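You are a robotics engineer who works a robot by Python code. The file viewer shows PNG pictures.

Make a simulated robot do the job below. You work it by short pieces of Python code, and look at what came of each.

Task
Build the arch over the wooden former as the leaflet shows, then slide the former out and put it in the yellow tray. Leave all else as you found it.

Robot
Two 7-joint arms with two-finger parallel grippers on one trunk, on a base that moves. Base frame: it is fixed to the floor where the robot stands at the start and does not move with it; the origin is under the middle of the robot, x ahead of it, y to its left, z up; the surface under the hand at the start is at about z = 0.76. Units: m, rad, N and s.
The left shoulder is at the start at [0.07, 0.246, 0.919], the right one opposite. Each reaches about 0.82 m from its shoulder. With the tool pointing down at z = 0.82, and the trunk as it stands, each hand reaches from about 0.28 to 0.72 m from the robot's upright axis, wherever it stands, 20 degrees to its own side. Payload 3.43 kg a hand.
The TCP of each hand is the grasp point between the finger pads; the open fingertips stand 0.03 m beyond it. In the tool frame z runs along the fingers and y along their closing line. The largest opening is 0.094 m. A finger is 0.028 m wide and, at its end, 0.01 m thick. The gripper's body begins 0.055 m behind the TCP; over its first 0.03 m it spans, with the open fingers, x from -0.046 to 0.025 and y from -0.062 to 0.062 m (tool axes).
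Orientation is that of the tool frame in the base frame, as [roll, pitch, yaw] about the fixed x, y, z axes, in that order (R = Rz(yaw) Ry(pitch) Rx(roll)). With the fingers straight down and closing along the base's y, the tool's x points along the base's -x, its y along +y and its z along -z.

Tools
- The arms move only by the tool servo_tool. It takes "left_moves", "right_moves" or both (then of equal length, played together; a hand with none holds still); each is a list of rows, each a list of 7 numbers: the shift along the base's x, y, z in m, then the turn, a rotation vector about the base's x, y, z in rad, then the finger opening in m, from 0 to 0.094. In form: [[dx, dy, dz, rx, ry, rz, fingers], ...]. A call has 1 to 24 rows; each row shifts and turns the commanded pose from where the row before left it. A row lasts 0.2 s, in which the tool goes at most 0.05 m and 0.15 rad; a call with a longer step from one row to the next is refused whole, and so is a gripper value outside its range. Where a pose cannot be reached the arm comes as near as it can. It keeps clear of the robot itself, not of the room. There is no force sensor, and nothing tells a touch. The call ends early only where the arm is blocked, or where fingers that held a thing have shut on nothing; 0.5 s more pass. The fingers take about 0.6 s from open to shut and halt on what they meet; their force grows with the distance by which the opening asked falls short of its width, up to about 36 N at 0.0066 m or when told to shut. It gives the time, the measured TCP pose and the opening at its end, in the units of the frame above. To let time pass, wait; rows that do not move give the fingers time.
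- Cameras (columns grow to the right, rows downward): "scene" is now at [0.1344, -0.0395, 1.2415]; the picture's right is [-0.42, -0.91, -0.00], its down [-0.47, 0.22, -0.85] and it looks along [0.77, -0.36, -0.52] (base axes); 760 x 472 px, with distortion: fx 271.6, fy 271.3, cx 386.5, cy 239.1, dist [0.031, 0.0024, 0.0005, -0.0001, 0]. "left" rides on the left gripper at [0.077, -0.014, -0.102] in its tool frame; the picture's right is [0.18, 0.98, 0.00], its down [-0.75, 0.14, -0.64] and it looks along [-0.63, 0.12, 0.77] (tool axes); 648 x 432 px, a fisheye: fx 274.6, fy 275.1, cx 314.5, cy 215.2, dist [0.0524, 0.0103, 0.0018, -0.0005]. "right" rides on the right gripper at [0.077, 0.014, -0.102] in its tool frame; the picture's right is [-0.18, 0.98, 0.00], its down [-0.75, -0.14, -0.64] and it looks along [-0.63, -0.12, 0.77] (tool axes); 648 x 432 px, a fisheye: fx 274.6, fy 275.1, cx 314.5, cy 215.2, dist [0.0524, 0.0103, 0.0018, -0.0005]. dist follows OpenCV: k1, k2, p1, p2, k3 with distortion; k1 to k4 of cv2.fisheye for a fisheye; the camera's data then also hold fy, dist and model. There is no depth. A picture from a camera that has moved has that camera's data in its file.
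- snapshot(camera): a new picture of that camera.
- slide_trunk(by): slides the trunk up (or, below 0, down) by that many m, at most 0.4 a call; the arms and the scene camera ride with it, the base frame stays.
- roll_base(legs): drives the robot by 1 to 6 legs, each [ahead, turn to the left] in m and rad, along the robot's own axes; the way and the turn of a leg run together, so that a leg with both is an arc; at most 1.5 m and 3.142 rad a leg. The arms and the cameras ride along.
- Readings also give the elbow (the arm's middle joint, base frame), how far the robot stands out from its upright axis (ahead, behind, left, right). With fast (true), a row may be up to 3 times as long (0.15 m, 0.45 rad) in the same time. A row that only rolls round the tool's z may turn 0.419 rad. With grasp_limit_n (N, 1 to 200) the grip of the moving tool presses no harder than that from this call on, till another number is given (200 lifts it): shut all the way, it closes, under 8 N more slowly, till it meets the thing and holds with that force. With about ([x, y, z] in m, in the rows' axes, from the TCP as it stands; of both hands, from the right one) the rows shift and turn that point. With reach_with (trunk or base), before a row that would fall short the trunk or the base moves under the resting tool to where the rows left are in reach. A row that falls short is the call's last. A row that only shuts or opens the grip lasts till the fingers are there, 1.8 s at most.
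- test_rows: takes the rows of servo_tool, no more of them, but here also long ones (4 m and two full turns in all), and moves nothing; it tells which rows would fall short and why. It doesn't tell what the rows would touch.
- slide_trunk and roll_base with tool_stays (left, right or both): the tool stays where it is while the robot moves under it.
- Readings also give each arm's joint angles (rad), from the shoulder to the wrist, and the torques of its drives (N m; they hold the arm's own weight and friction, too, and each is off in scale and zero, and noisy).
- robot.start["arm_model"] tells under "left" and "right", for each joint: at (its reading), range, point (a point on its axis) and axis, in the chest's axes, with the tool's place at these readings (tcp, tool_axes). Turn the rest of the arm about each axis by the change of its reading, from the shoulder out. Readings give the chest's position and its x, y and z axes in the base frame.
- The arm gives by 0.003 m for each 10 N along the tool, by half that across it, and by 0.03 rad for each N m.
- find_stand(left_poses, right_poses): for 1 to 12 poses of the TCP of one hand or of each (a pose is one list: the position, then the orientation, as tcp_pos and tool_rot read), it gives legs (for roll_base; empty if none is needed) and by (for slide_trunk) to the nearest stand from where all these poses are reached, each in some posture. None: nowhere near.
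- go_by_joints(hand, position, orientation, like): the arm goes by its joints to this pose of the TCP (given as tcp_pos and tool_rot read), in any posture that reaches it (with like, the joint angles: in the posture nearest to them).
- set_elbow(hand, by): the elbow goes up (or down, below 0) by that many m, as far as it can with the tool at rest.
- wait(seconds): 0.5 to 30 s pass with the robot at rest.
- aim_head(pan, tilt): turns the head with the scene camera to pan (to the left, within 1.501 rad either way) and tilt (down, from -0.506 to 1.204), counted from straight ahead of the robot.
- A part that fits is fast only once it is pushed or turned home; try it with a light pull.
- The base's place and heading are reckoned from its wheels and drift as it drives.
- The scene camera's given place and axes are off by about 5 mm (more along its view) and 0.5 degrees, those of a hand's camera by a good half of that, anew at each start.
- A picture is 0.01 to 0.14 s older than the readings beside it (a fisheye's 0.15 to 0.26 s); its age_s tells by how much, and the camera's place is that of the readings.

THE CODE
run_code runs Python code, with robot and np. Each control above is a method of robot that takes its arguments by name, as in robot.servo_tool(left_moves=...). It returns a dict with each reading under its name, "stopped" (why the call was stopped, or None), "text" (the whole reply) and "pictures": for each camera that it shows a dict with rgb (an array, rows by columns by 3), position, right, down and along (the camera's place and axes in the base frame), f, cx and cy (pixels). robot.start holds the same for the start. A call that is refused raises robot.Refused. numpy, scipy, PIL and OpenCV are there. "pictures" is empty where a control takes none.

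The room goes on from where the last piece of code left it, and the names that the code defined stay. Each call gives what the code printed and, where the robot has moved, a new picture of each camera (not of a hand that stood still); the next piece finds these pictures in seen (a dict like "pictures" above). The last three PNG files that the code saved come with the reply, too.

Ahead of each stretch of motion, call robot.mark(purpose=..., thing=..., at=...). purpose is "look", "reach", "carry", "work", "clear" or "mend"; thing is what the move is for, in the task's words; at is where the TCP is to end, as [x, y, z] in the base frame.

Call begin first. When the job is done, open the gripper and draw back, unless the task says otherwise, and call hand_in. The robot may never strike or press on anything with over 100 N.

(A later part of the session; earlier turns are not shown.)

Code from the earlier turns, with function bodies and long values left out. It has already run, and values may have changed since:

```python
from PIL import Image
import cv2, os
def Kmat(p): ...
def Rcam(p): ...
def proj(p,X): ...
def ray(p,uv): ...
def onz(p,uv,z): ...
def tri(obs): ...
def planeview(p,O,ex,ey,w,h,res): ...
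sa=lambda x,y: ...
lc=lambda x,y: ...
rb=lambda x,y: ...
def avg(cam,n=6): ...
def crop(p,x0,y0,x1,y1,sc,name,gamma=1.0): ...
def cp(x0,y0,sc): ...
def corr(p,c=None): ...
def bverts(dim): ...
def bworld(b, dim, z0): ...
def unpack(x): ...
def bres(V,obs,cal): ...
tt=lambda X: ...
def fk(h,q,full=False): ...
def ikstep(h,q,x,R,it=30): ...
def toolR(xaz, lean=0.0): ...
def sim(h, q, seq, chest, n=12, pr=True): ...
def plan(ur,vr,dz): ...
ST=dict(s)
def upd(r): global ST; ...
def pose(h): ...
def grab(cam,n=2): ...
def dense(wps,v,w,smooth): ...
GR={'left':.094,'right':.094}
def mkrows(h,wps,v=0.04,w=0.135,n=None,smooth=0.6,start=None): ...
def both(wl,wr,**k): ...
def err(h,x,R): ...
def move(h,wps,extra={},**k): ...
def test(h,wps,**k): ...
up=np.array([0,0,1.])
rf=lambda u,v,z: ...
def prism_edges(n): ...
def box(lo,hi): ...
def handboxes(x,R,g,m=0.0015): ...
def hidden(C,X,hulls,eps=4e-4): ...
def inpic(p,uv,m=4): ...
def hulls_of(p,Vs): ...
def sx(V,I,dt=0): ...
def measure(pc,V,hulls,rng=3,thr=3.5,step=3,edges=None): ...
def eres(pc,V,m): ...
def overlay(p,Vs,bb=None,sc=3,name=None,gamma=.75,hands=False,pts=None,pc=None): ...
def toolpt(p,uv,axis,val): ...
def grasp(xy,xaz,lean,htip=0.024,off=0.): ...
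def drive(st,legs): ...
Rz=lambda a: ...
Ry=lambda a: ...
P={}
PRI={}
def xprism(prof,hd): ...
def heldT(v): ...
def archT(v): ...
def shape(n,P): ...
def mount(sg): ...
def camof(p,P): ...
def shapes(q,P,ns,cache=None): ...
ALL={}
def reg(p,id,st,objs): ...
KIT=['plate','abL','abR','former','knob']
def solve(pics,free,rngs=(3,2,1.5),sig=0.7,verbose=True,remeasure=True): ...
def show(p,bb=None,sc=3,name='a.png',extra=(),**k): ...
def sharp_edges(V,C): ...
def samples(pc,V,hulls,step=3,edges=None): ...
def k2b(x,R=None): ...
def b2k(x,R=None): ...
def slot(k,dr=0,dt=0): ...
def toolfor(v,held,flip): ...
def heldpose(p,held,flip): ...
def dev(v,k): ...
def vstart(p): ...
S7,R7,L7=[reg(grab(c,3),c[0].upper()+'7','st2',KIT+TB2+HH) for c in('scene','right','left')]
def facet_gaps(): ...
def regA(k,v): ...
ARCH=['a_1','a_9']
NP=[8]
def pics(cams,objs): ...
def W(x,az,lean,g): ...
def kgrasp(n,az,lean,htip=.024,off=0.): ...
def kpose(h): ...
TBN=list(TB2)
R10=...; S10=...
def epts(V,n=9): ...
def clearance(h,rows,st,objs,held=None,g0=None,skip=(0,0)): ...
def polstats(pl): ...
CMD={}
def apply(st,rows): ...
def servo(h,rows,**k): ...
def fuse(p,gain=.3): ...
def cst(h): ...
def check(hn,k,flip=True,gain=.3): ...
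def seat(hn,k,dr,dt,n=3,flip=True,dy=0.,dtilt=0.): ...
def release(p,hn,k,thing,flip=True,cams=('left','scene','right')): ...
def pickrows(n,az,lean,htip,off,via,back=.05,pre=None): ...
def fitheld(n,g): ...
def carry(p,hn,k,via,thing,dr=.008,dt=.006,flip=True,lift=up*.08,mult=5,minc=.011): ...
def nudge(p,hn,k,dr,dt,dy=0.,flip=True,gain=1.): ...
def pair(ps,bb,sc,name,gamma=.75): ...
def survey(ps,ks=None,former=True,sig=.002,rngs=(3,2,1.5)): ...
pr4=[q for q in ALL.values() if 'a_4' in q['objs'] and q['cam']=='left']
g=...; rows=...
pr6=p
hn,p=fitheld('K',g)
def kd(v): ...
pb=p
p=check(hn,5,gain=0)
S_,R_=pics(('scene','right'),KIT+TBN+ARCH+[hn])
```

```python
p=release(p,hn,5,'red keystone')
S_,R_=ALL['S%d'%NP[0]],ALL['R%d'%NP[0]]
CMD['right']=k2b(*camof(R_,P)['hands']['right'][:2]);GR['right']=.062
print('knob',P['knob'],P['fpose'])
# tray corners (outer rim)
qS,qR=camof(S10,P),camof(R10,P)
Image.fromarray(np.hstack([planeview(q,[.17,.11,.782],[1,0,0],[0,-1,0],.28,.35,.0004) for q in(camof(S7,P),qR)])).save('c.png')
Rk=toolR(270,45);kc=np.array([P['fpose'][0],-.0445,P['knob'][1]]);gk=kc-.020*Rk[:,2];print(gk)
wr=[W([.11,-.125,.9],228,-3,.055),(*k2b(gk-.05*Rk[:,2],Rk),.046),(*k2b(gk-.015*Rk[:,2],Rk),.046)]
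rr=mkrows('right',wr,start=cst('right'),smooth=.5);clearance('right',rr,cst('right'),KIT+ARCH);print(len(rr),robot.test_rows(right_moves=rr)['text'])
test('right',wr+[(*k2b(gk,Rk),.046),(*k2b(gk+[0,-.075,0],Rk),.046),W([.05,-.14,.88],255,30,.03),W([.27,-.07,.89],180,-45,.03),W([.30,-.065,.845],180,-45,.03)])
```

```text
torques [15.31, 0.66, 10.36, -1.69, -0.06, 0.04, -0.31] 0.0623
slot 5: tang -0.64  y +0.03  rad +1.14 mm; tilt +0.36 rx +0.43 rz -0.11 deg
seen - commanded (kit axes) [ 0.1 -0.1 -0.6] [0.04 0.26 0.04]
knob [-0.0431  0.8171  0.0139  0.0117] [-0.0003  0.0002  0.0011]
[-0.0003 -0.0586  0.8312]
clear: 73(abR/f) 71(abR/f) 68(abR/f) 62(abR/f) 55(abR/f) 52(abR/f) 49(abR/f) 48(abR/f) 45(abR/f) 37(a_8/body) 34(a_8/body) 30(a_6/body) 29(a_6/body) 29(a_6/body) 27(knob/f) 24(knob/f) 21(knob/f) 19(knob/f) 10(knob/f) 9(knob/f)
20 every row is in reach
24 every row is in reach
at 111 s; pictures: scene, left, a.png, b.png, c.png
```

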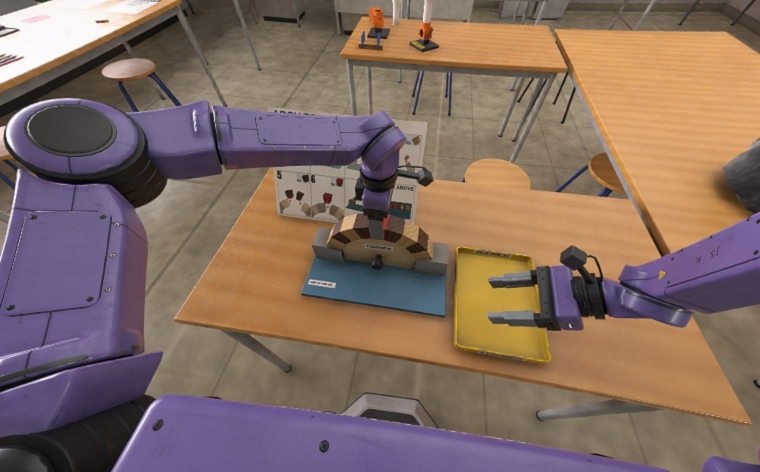

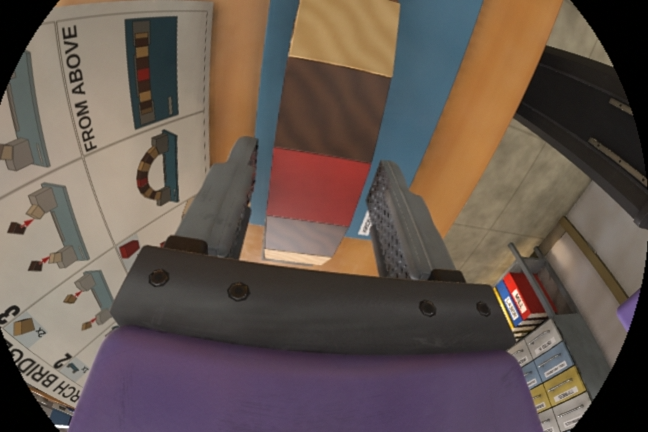

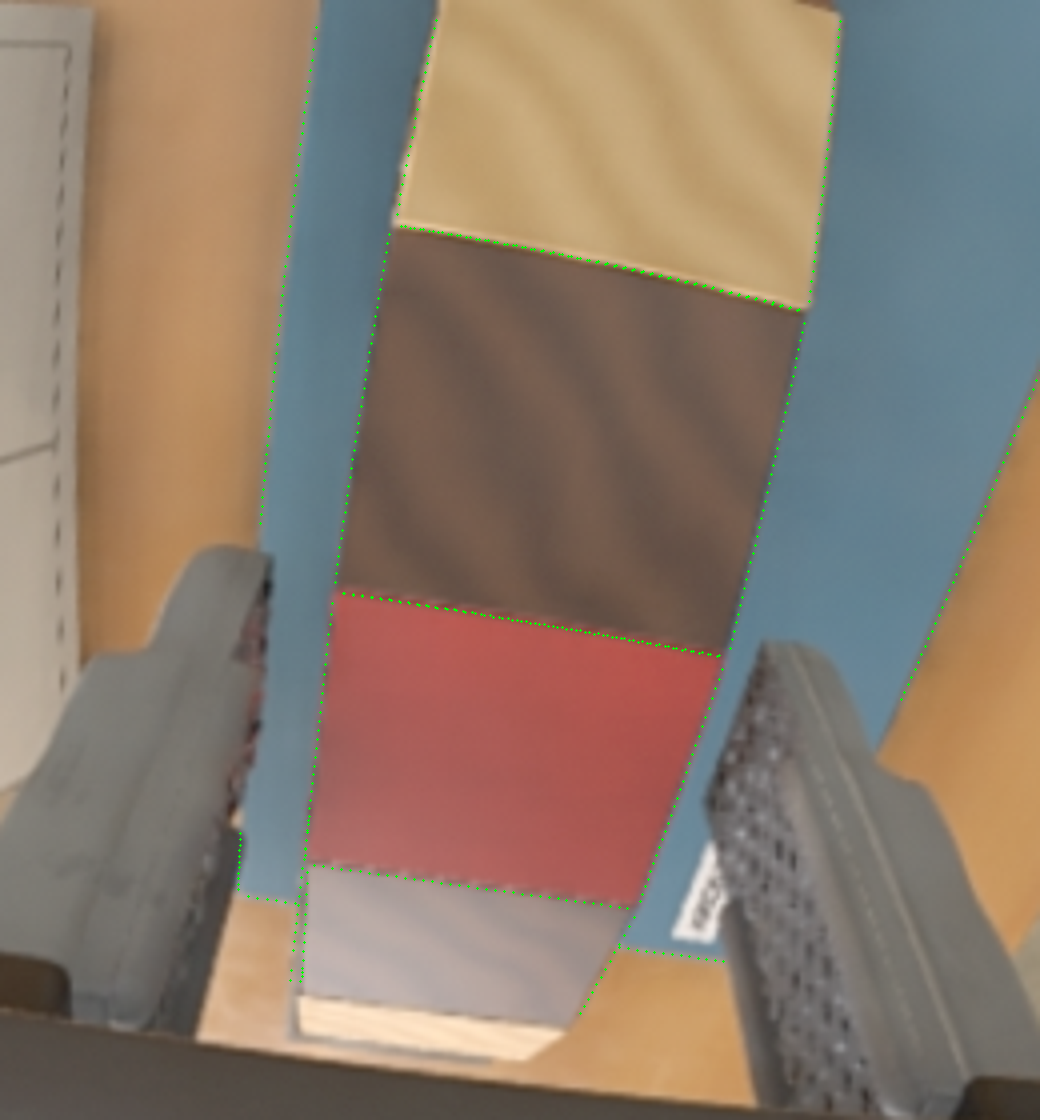

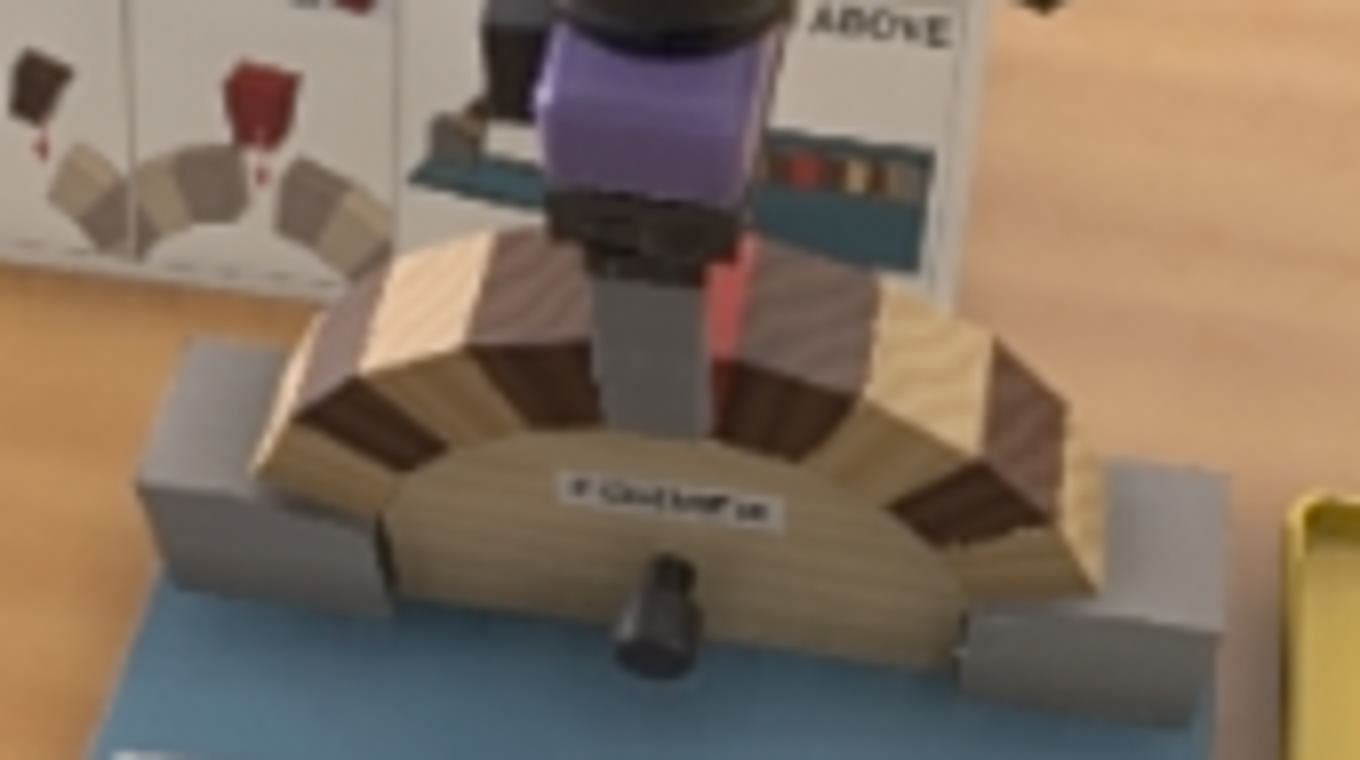

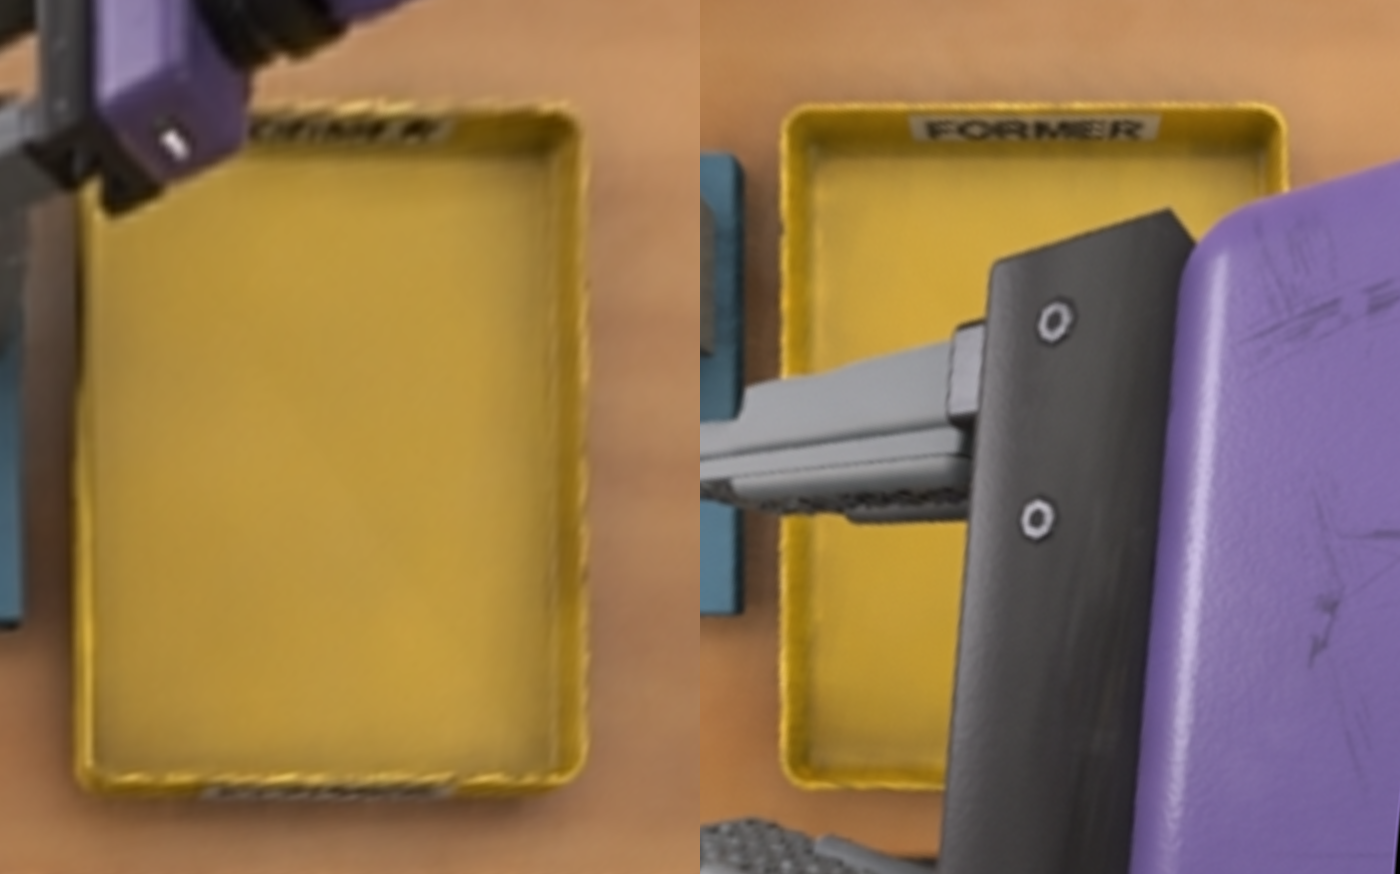

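```python
xl,Rl=b2k(*CMD['left'])
wl=[(*k2b(xl+up*.05,Rl),.062),W([-.04,0,1.05],0,-20,.094)]
wr=[W([.115,-.14,.9],226,0,.055),(*k2b(gk-.055*Rk[:,2],Rk),.046),(*k2b(gk-.012*Rk[:,2],Rk),.046)]
rr=mkrows('right',wr,start=cst('right'),smooth=.5);rl=mkrows('left',wl,start=cst('left'),v=.03,smooth=.5);rl+=[[0,0,0,0,0,0,.094]]*(len(rr)-len(rl))
c=clearance('right',rr,cst('right'),KIT+ARCH);t=robot.test_rows(left_moves=rl,right_moves=rr)['text'];print(len(rr),t)
if t.startswith('every') and c.min()>.005:
    robot.mark(purpose='reach',thing='wooden former',at=list(map(float,k2b(gk))))
    r=upd(robot.servo_tool(left_moves=rl,right_moves=rr));print(r['text'])
    for h,w in(('left',rl),('right',rr)):CMD[h]=apply(CMD[h],w);GR[h]=w[-1][6]
    L_,S_,R_=pics(('left','scene','right'),KIT+ARCH)
    solve([L_,S_,R_],[],rngs=(5,3,2),verbose=False);survey([L_,S_,R_],sig=.001);fuse(R_,0)
    show(R_,(60,0,600,300),3,'a.png',hands=True);show(L_,(220,0,440,280),5,'b.png');crop(S_,295,185,465,300,8,'c.png',.8)
```

```text
clear: 74(abR/f) 73(abR/f) 72(abR/f) 68(abR/f) 62(abR/f) 57(abR/f) 55(abR/f) 53(abR/f) 50(a_6/body) 45(a_6/body) 42(a_7/body) 38(a_6/body) 36(a_6/body) 36(a_6/body) 31(knob/f) 27(knob/f) 25(knob/f) 21(knob/f) 10(knob/f) 9(knob/f)
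20 every row is in reach
time: 118.4
left_tcp_pos: [0.6709, -0.3311, 1.0497]
left_tool_rot: [-3.14, -0.347, -0.138]
left_finger_gap: 0.0934
left_joint angles: [2.019, 0.735, 1.311, 1.684, 1.663, 1.576, -1.199]
left_joint torques: [13.77, -1.56, 11.22, -1.62, 0.24, -0.13, -0.28]
left_elbow: [0.3403, -0.5266, 1.2162]
right_tcp_pos: [0.7, -0.4007, 0.8377]
right_tool_rot: [3.133, 0.781, -1.718]
right_finger_gap: 0.047
right_joint angles: [1.957, -0.218, 0.894, 1.829, -1.73, -1.391, 2.73]
right_joint torques: [12.0, 3.09, 4.93, -3.03, -0.54, -0.28, 0.12]
right_elbow: [0.9238, -0.535, 1.2095]
left joints allow a turn about the tool's z of: [1.745, -4.189]
right joints allow a turn about the tool's z of: [0.349, -3.142]
trunk travel left (down, up): [-0.699, 0.141]
robot x, y, heading: [0.7313, -0.8497, 1.475]
stands out: [0.573, 0.272, 0.493, 0.311]
chest position: [0.7311, -0.8504, 1.1194]
chest axes: [[0.0958, 0.9954, 0.0001], [-0.9954, 0.0958, -0.0002], [-0.0003, -0.0001, 1.0]]
head pan, tilt: [0.12, 0.949]
former [-0.4998  0.3825 -1.8507] [0.14 0.2  2.33]
slot 1: tang -0.08  y +0.22  rad +0.90 mm; tilt +0.48 rx -0.06 rz +0.34 deg [0.2 0.4 0.2]
slot 2: tang -0.21  y +0.88  rad -0.09 mm; tilt -0.91 rx +0.20 rz +0.13 deg [0.3 0.3 0.3]
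slot 3: tang -0.15  y -0.10  rad +0.71 mm; tilt +0.00 rx +0.13 rz +0.02 deg [0.3 0.3 0.7]
slot 4: tang -0.11  y -0.11  rad +0.78 mm; tilt -0.04 rx -0.14 rz +0.07 deg [0.3 0.3 0.6]
slot 5: tang -0.75  y +0.17  rad +0.95 mm; tilt +0.32 rx +0.38 rz -0.01 deg [0.4 0.4 0.5]
slot 6: tang -1.47  y +0.11  rad +0.75 mm; tilt +0.49 rx +0.53 rz -0.00 deg [0.3 0.3 0.6]
slot 7: tang -0.73  y -0.43  rad +0.46 mm; tilt -0.80 rx +0.06 rz +0.05 deg [0.3 0.3 0.7]
slot 8: tang -0.67  y +0.26  rad -0.28 mm; tilt +0.16 rx +0.03 rz -0.07 deg [0.3 0.4 0.4]
slot 9: tang -0.10  y -0.84  rad -0.40 mm; tilt +0.02 rx -0.34 rz -0.06 deg [0.3 0.5 0.3]
seen - commanded (kit axes) [-2.1  1.1 -2. ] [-0.26  0.3  -0.23]
at 118 s; pictures: scene, right, left, a.png, b.png, c.png
```

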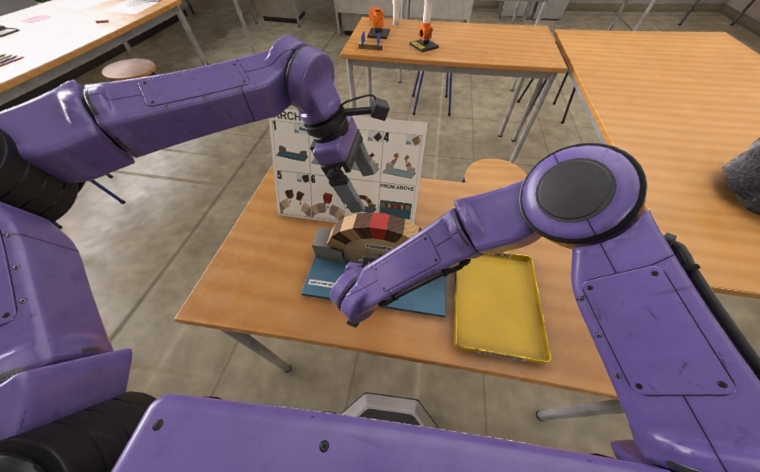

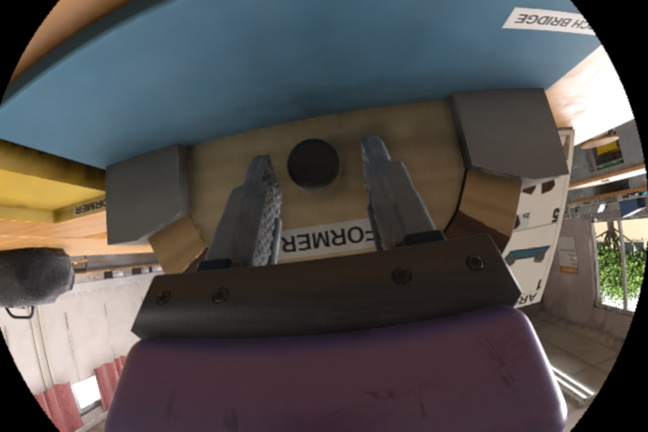

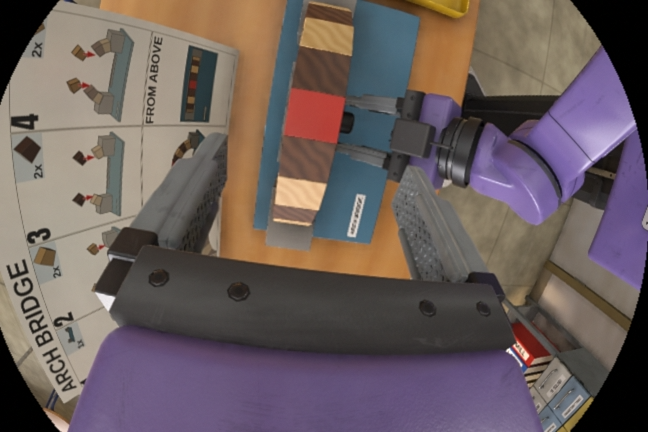

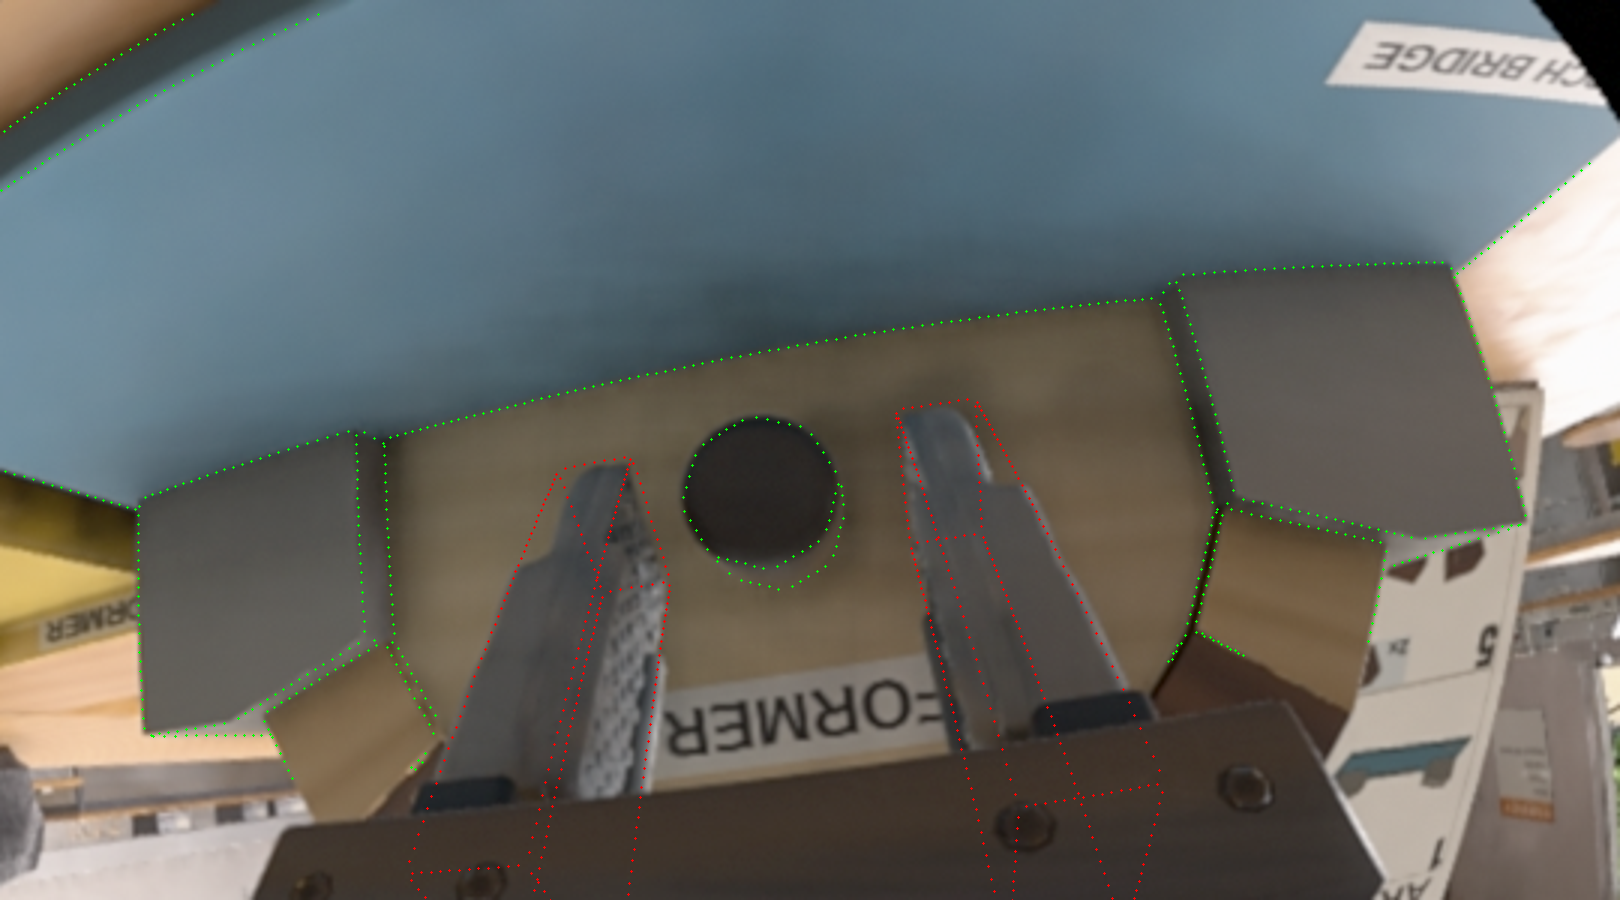

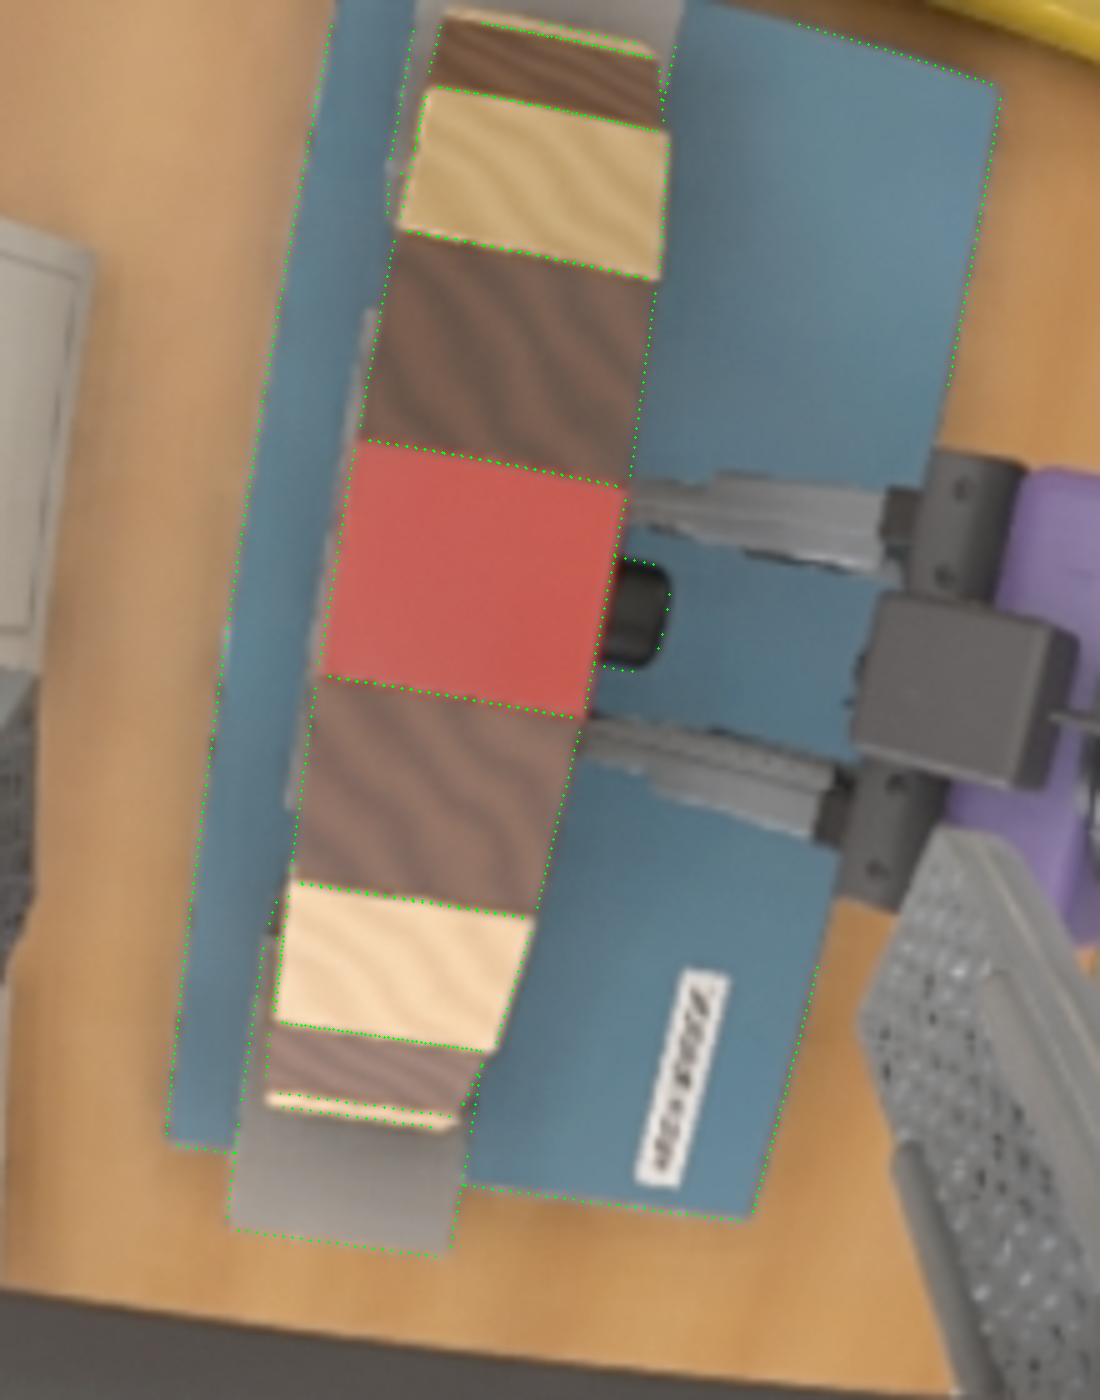

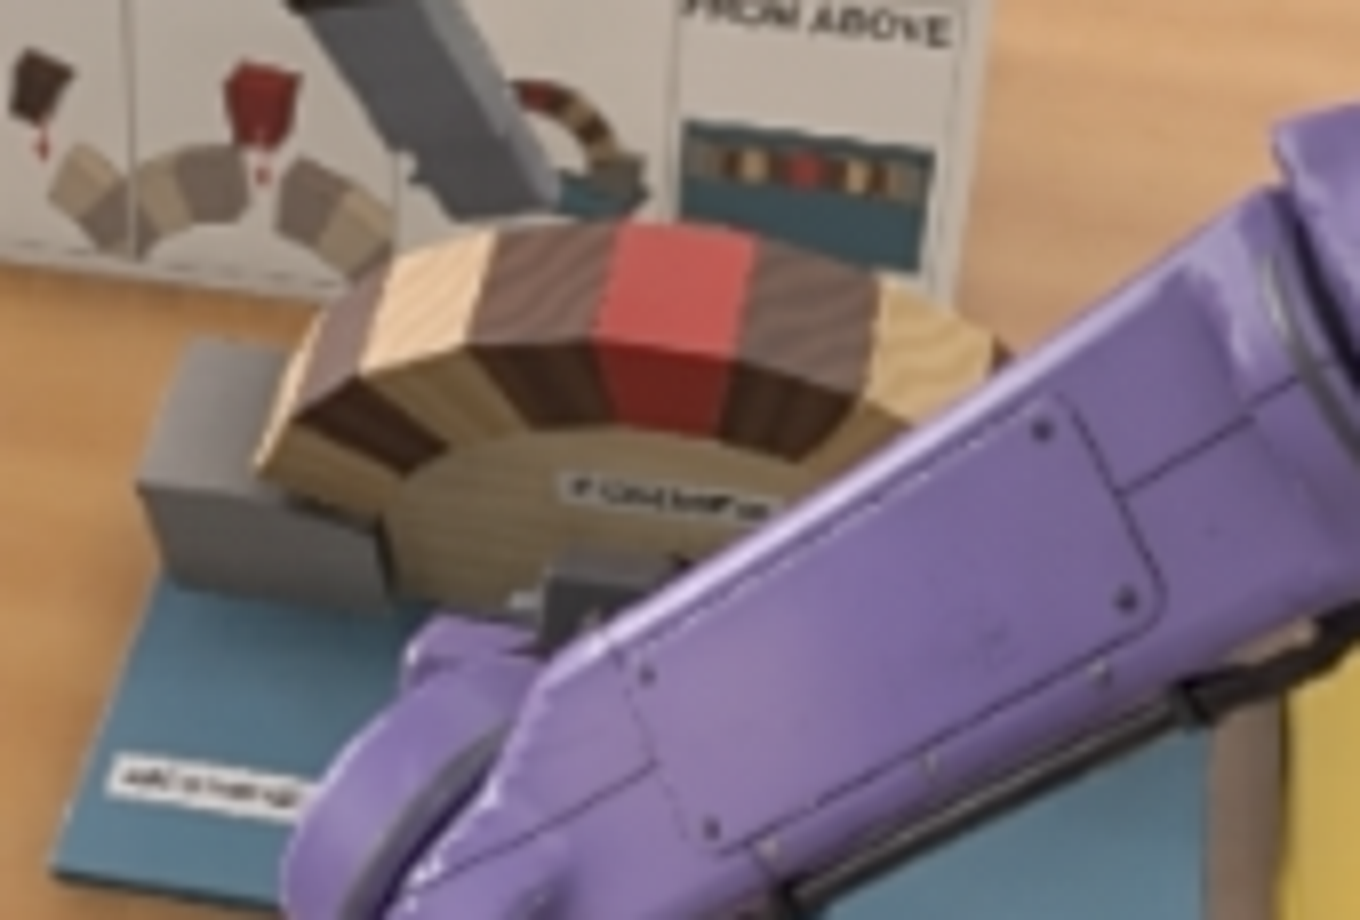

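```python
Lref,Sref,Rref=L_,S_,R_
fuse(R_,.75)
kc=np.array([P['fpose'][0],-.0440,P['knob'][1]]);gk=kc-.0205*Rk[:,2]
for wp in([W([.06,-.145,.88],255,30,.03),W([.27,-.08,.89],180,-45,.03),W([.30,-.065,.845],180,-45,.03)],[]):
    test('right',[(*k2b(gk,Rk),.046),(*k2b(gk+[0,-.075,0],Rk),.046)]+wp,smooth=.1)
servo('right',mkrows('right',[(*k2b(gk,Rk),.036)],start=cst('right'),n=3));print(ST['right_joint angles'],ST['right_joint torques'],ST['right_finger_gap'])
R_,=pics(['right'],KIT+ARCH);solve([R_],[],rngs=(4,2,1.5),verbose=False);fuse(R_,0)
x_,Rt,_=camof(R_,P)['hands']['right'];print('knob in tool',(kc-x_)@Rt*1e3)
crop(R_,230,100,410,260,7,'a.png',.6);crop(R_,90,70,580,280,3,'b.png',.6)
```

```text
seen - commanded (kit axes) [-2.1  1.1 -2. ] [-0.26  0.3  -0.23]
21 every row is in reach
4 every row is in reach
[1.916, -0.197, 0.89, 1.803, -1.754, -1.4, 2.698] [12.29, 2.1, 5.24, -3.41, -0.41, -0.49, 0.09] 0.0363
seen - commanded (kit axes) [ 0.1 -0.7  1.4] [-0.42  0.11  0.34]
knob in tool [ 0.3826 -0.0603 21.9844]
at 119 s; pictures: scene, right, a.png, b.png
```

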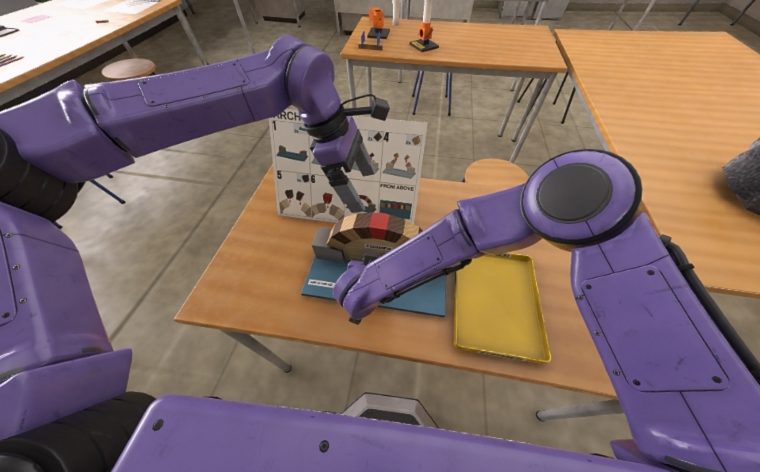

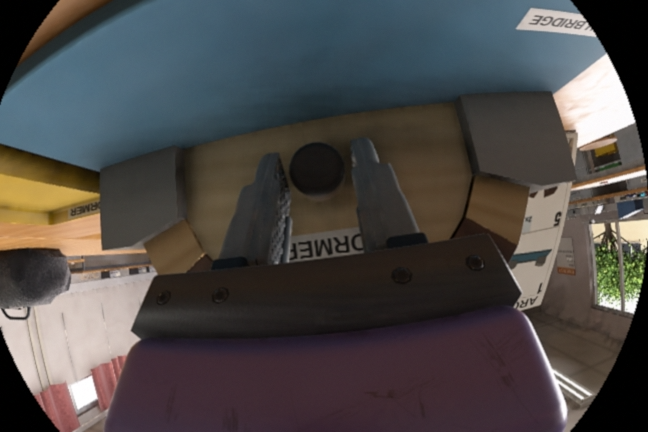

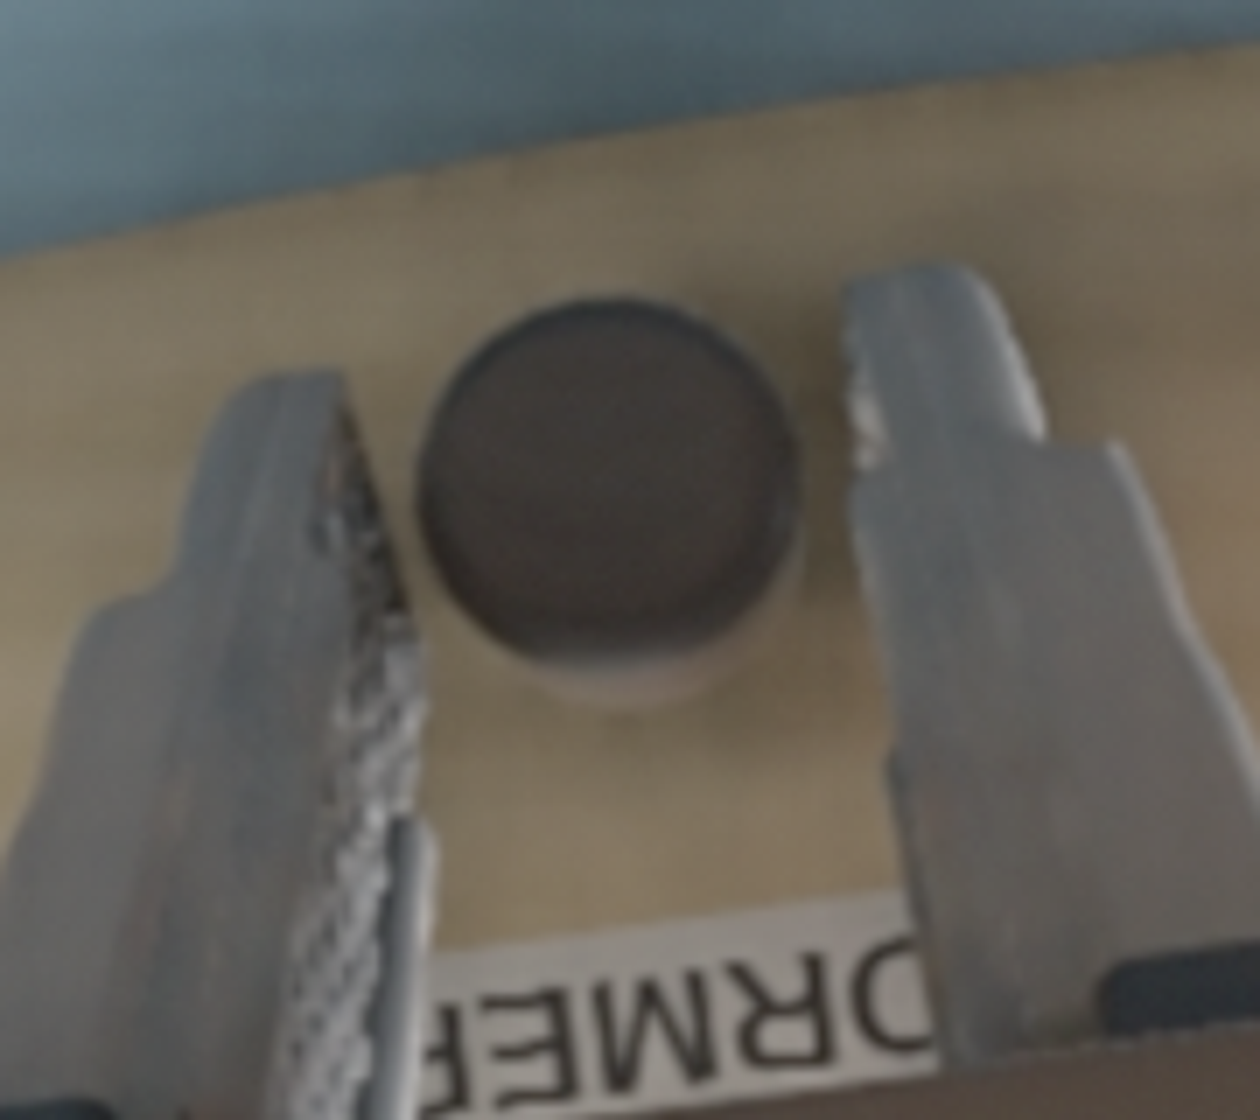

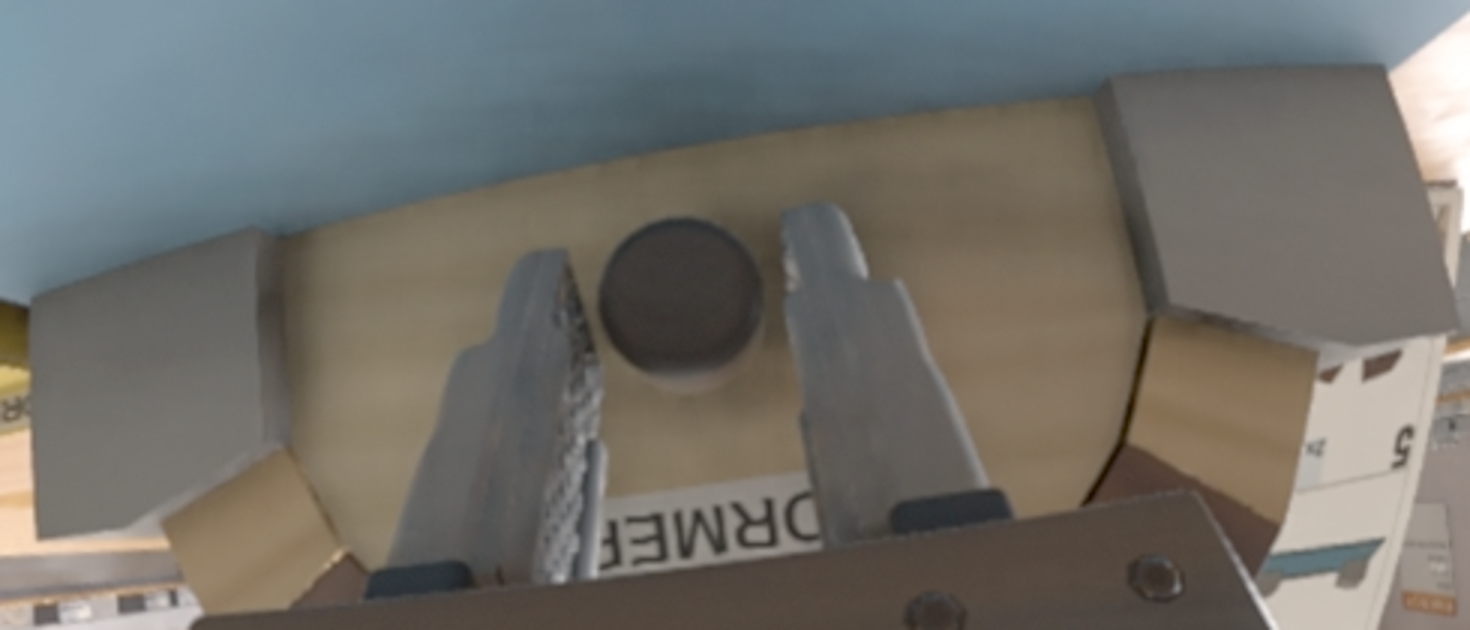

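```python
servo('right',[[0,0,0,0,0,0,0.]],grasp_limit_n=36);print(ST['right_finger_gap'],ST['right_joint torques'])
A0={a:P[a].copy() for a in ARCH}
def watch(dy):
    global L_,S_,R_
    P['fpose'][1]+=dy
    L_,S_,R_=pics(('left','scene','right'),KIT+ARCH)
    PRI['fpose']=(P['fpose'].copy(),np.array([.003,.003,.01]));solve([L_,R_],['fpose'],rngs=(5,3,2),verbose=False);fuse(R_,0)
    print('former',P['fpose']*1e3,'gap',ST['right_finger_gap'],'torques',ST['right_joint torques'],'q',ST['right_joint angles'])
    a,b=[q['rgb'][0:270,240:420].astype(float) for q in(Lref,L_)]
    im=np.hstack([a,b,np.clip(128+2*(b-a),0,255)]).astype(np.uint8);Image.fromarray(im).resize((1620,810),Image.BICUBIC).save('a.png')
    crop(R_,90,70,580,280,3,'b.png',.6)
watch(0)
if .02<ST['right_finger_gap']<.03:
    robot.mark(purpose='work',thing='wooden former',at=list(map(float,k2b(gk+[0,-.075,0]))))
    servo('right',[kd([0,-.0015,-.0004])+[0,0,0,0.],kd([0,-.0025,0])+[0,0,0,0.],kd([0,-.002,0])+[0,0,0,0.]]);watch(-.006)
```

```text
0.0269 [12.53, 2.13, 4.92, -3.43, -0.34, -0.4, 0.05]
seen - commanded (kit axes) [0.2 1.5 0.2] [-0.51 -0.07  0.29]
former [-0.627   1.1439  0.2502] gap 0.0269 torques [12.53, 2.13, 4.92, -3.43, -0.34, -0.4, 0.05] q [1.916, -0.195, 0.89, 1.806, -1.756, -1.398, 2.698]
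seen - commanded (kit axes) [-0.   1.2  0.6] [-0.46 -0.08  0.28]
former [-0.7139 -5.5155  1.7863] gap 0.0269 torques [11.21, 1.95, 4.83, -3.64, -0.44, -0.11, 0.0] q [1.923, -0.206, 0.892, 1.82, -1.749, -1.412, 2.723]
at 121 s; pictures: scene, right, a.png, b.png
```

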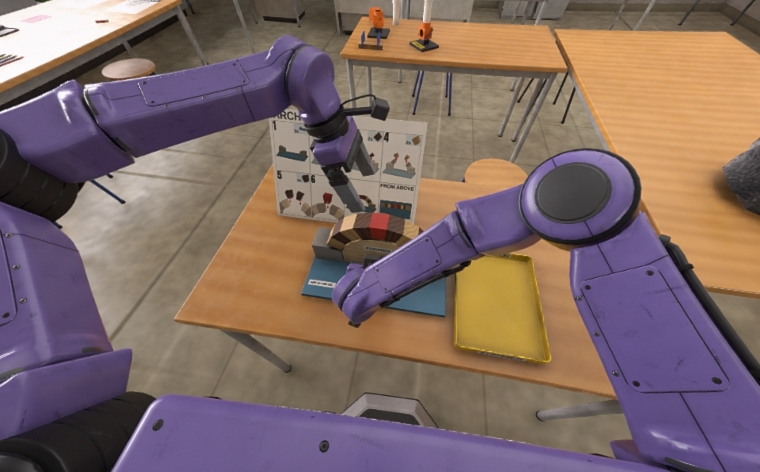

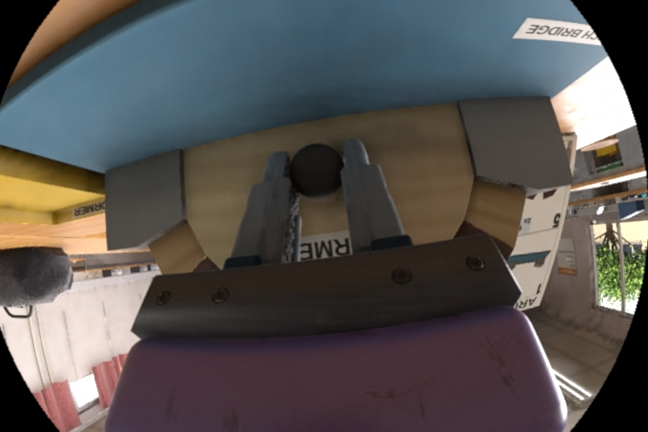

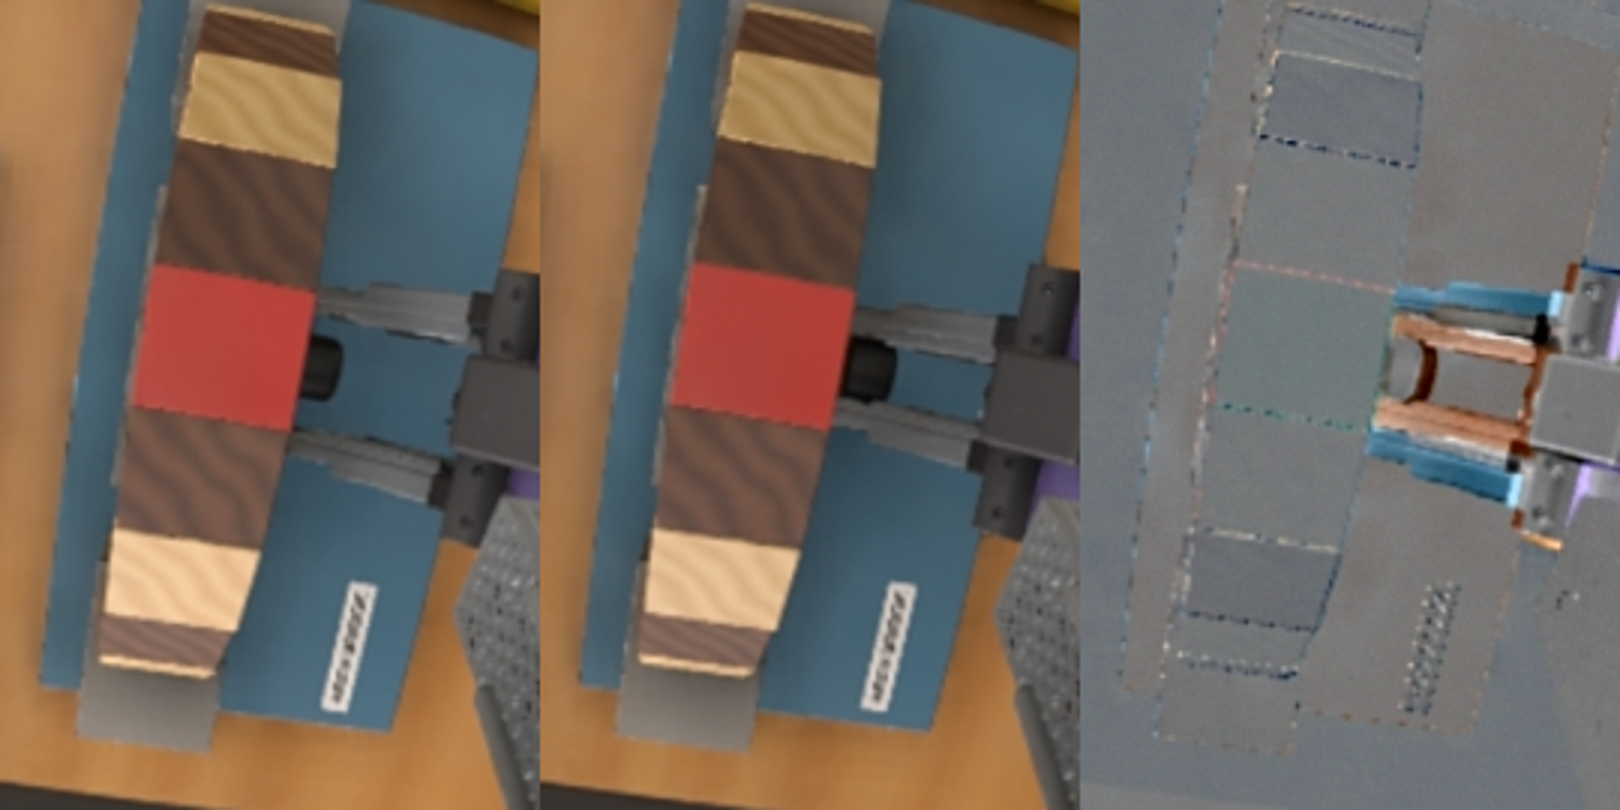

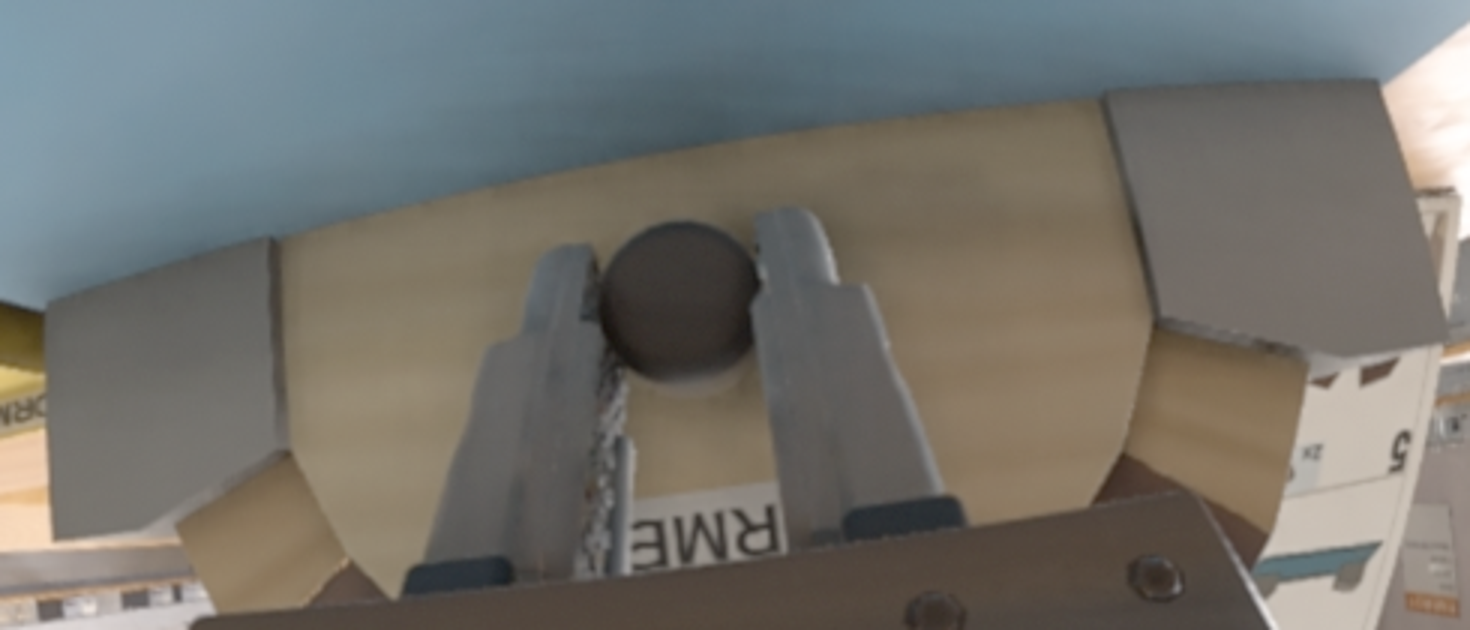

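```python
rows=[kd([0,-d,0])+[0,0,0,0.] for d in(.002,.004,.004,.004,.003,.002)]
print(robot.test_rows(right_moves=rows+[kd([0,-.005,0])+[0,0,0,0.]]*10)['text'])
servo('right',rows);watch(-.019)
```

```text
every row is in reach
seen - commanded (kit axes) [0.2 1.4 0.3] [ 0.04 -0.11  0.12]
former [ -0.5705 -23.7833  -2.3399] gap 0.0269 torques [11.3, 1.94, 5.68, -1.52, -0.32, 0.09, 0.17] q [1.878, -0.185, 0.932, 1.861, -1.747, -1.511, 2.77]
at 123 s; pictures: scene, right, a.png, b.png
```

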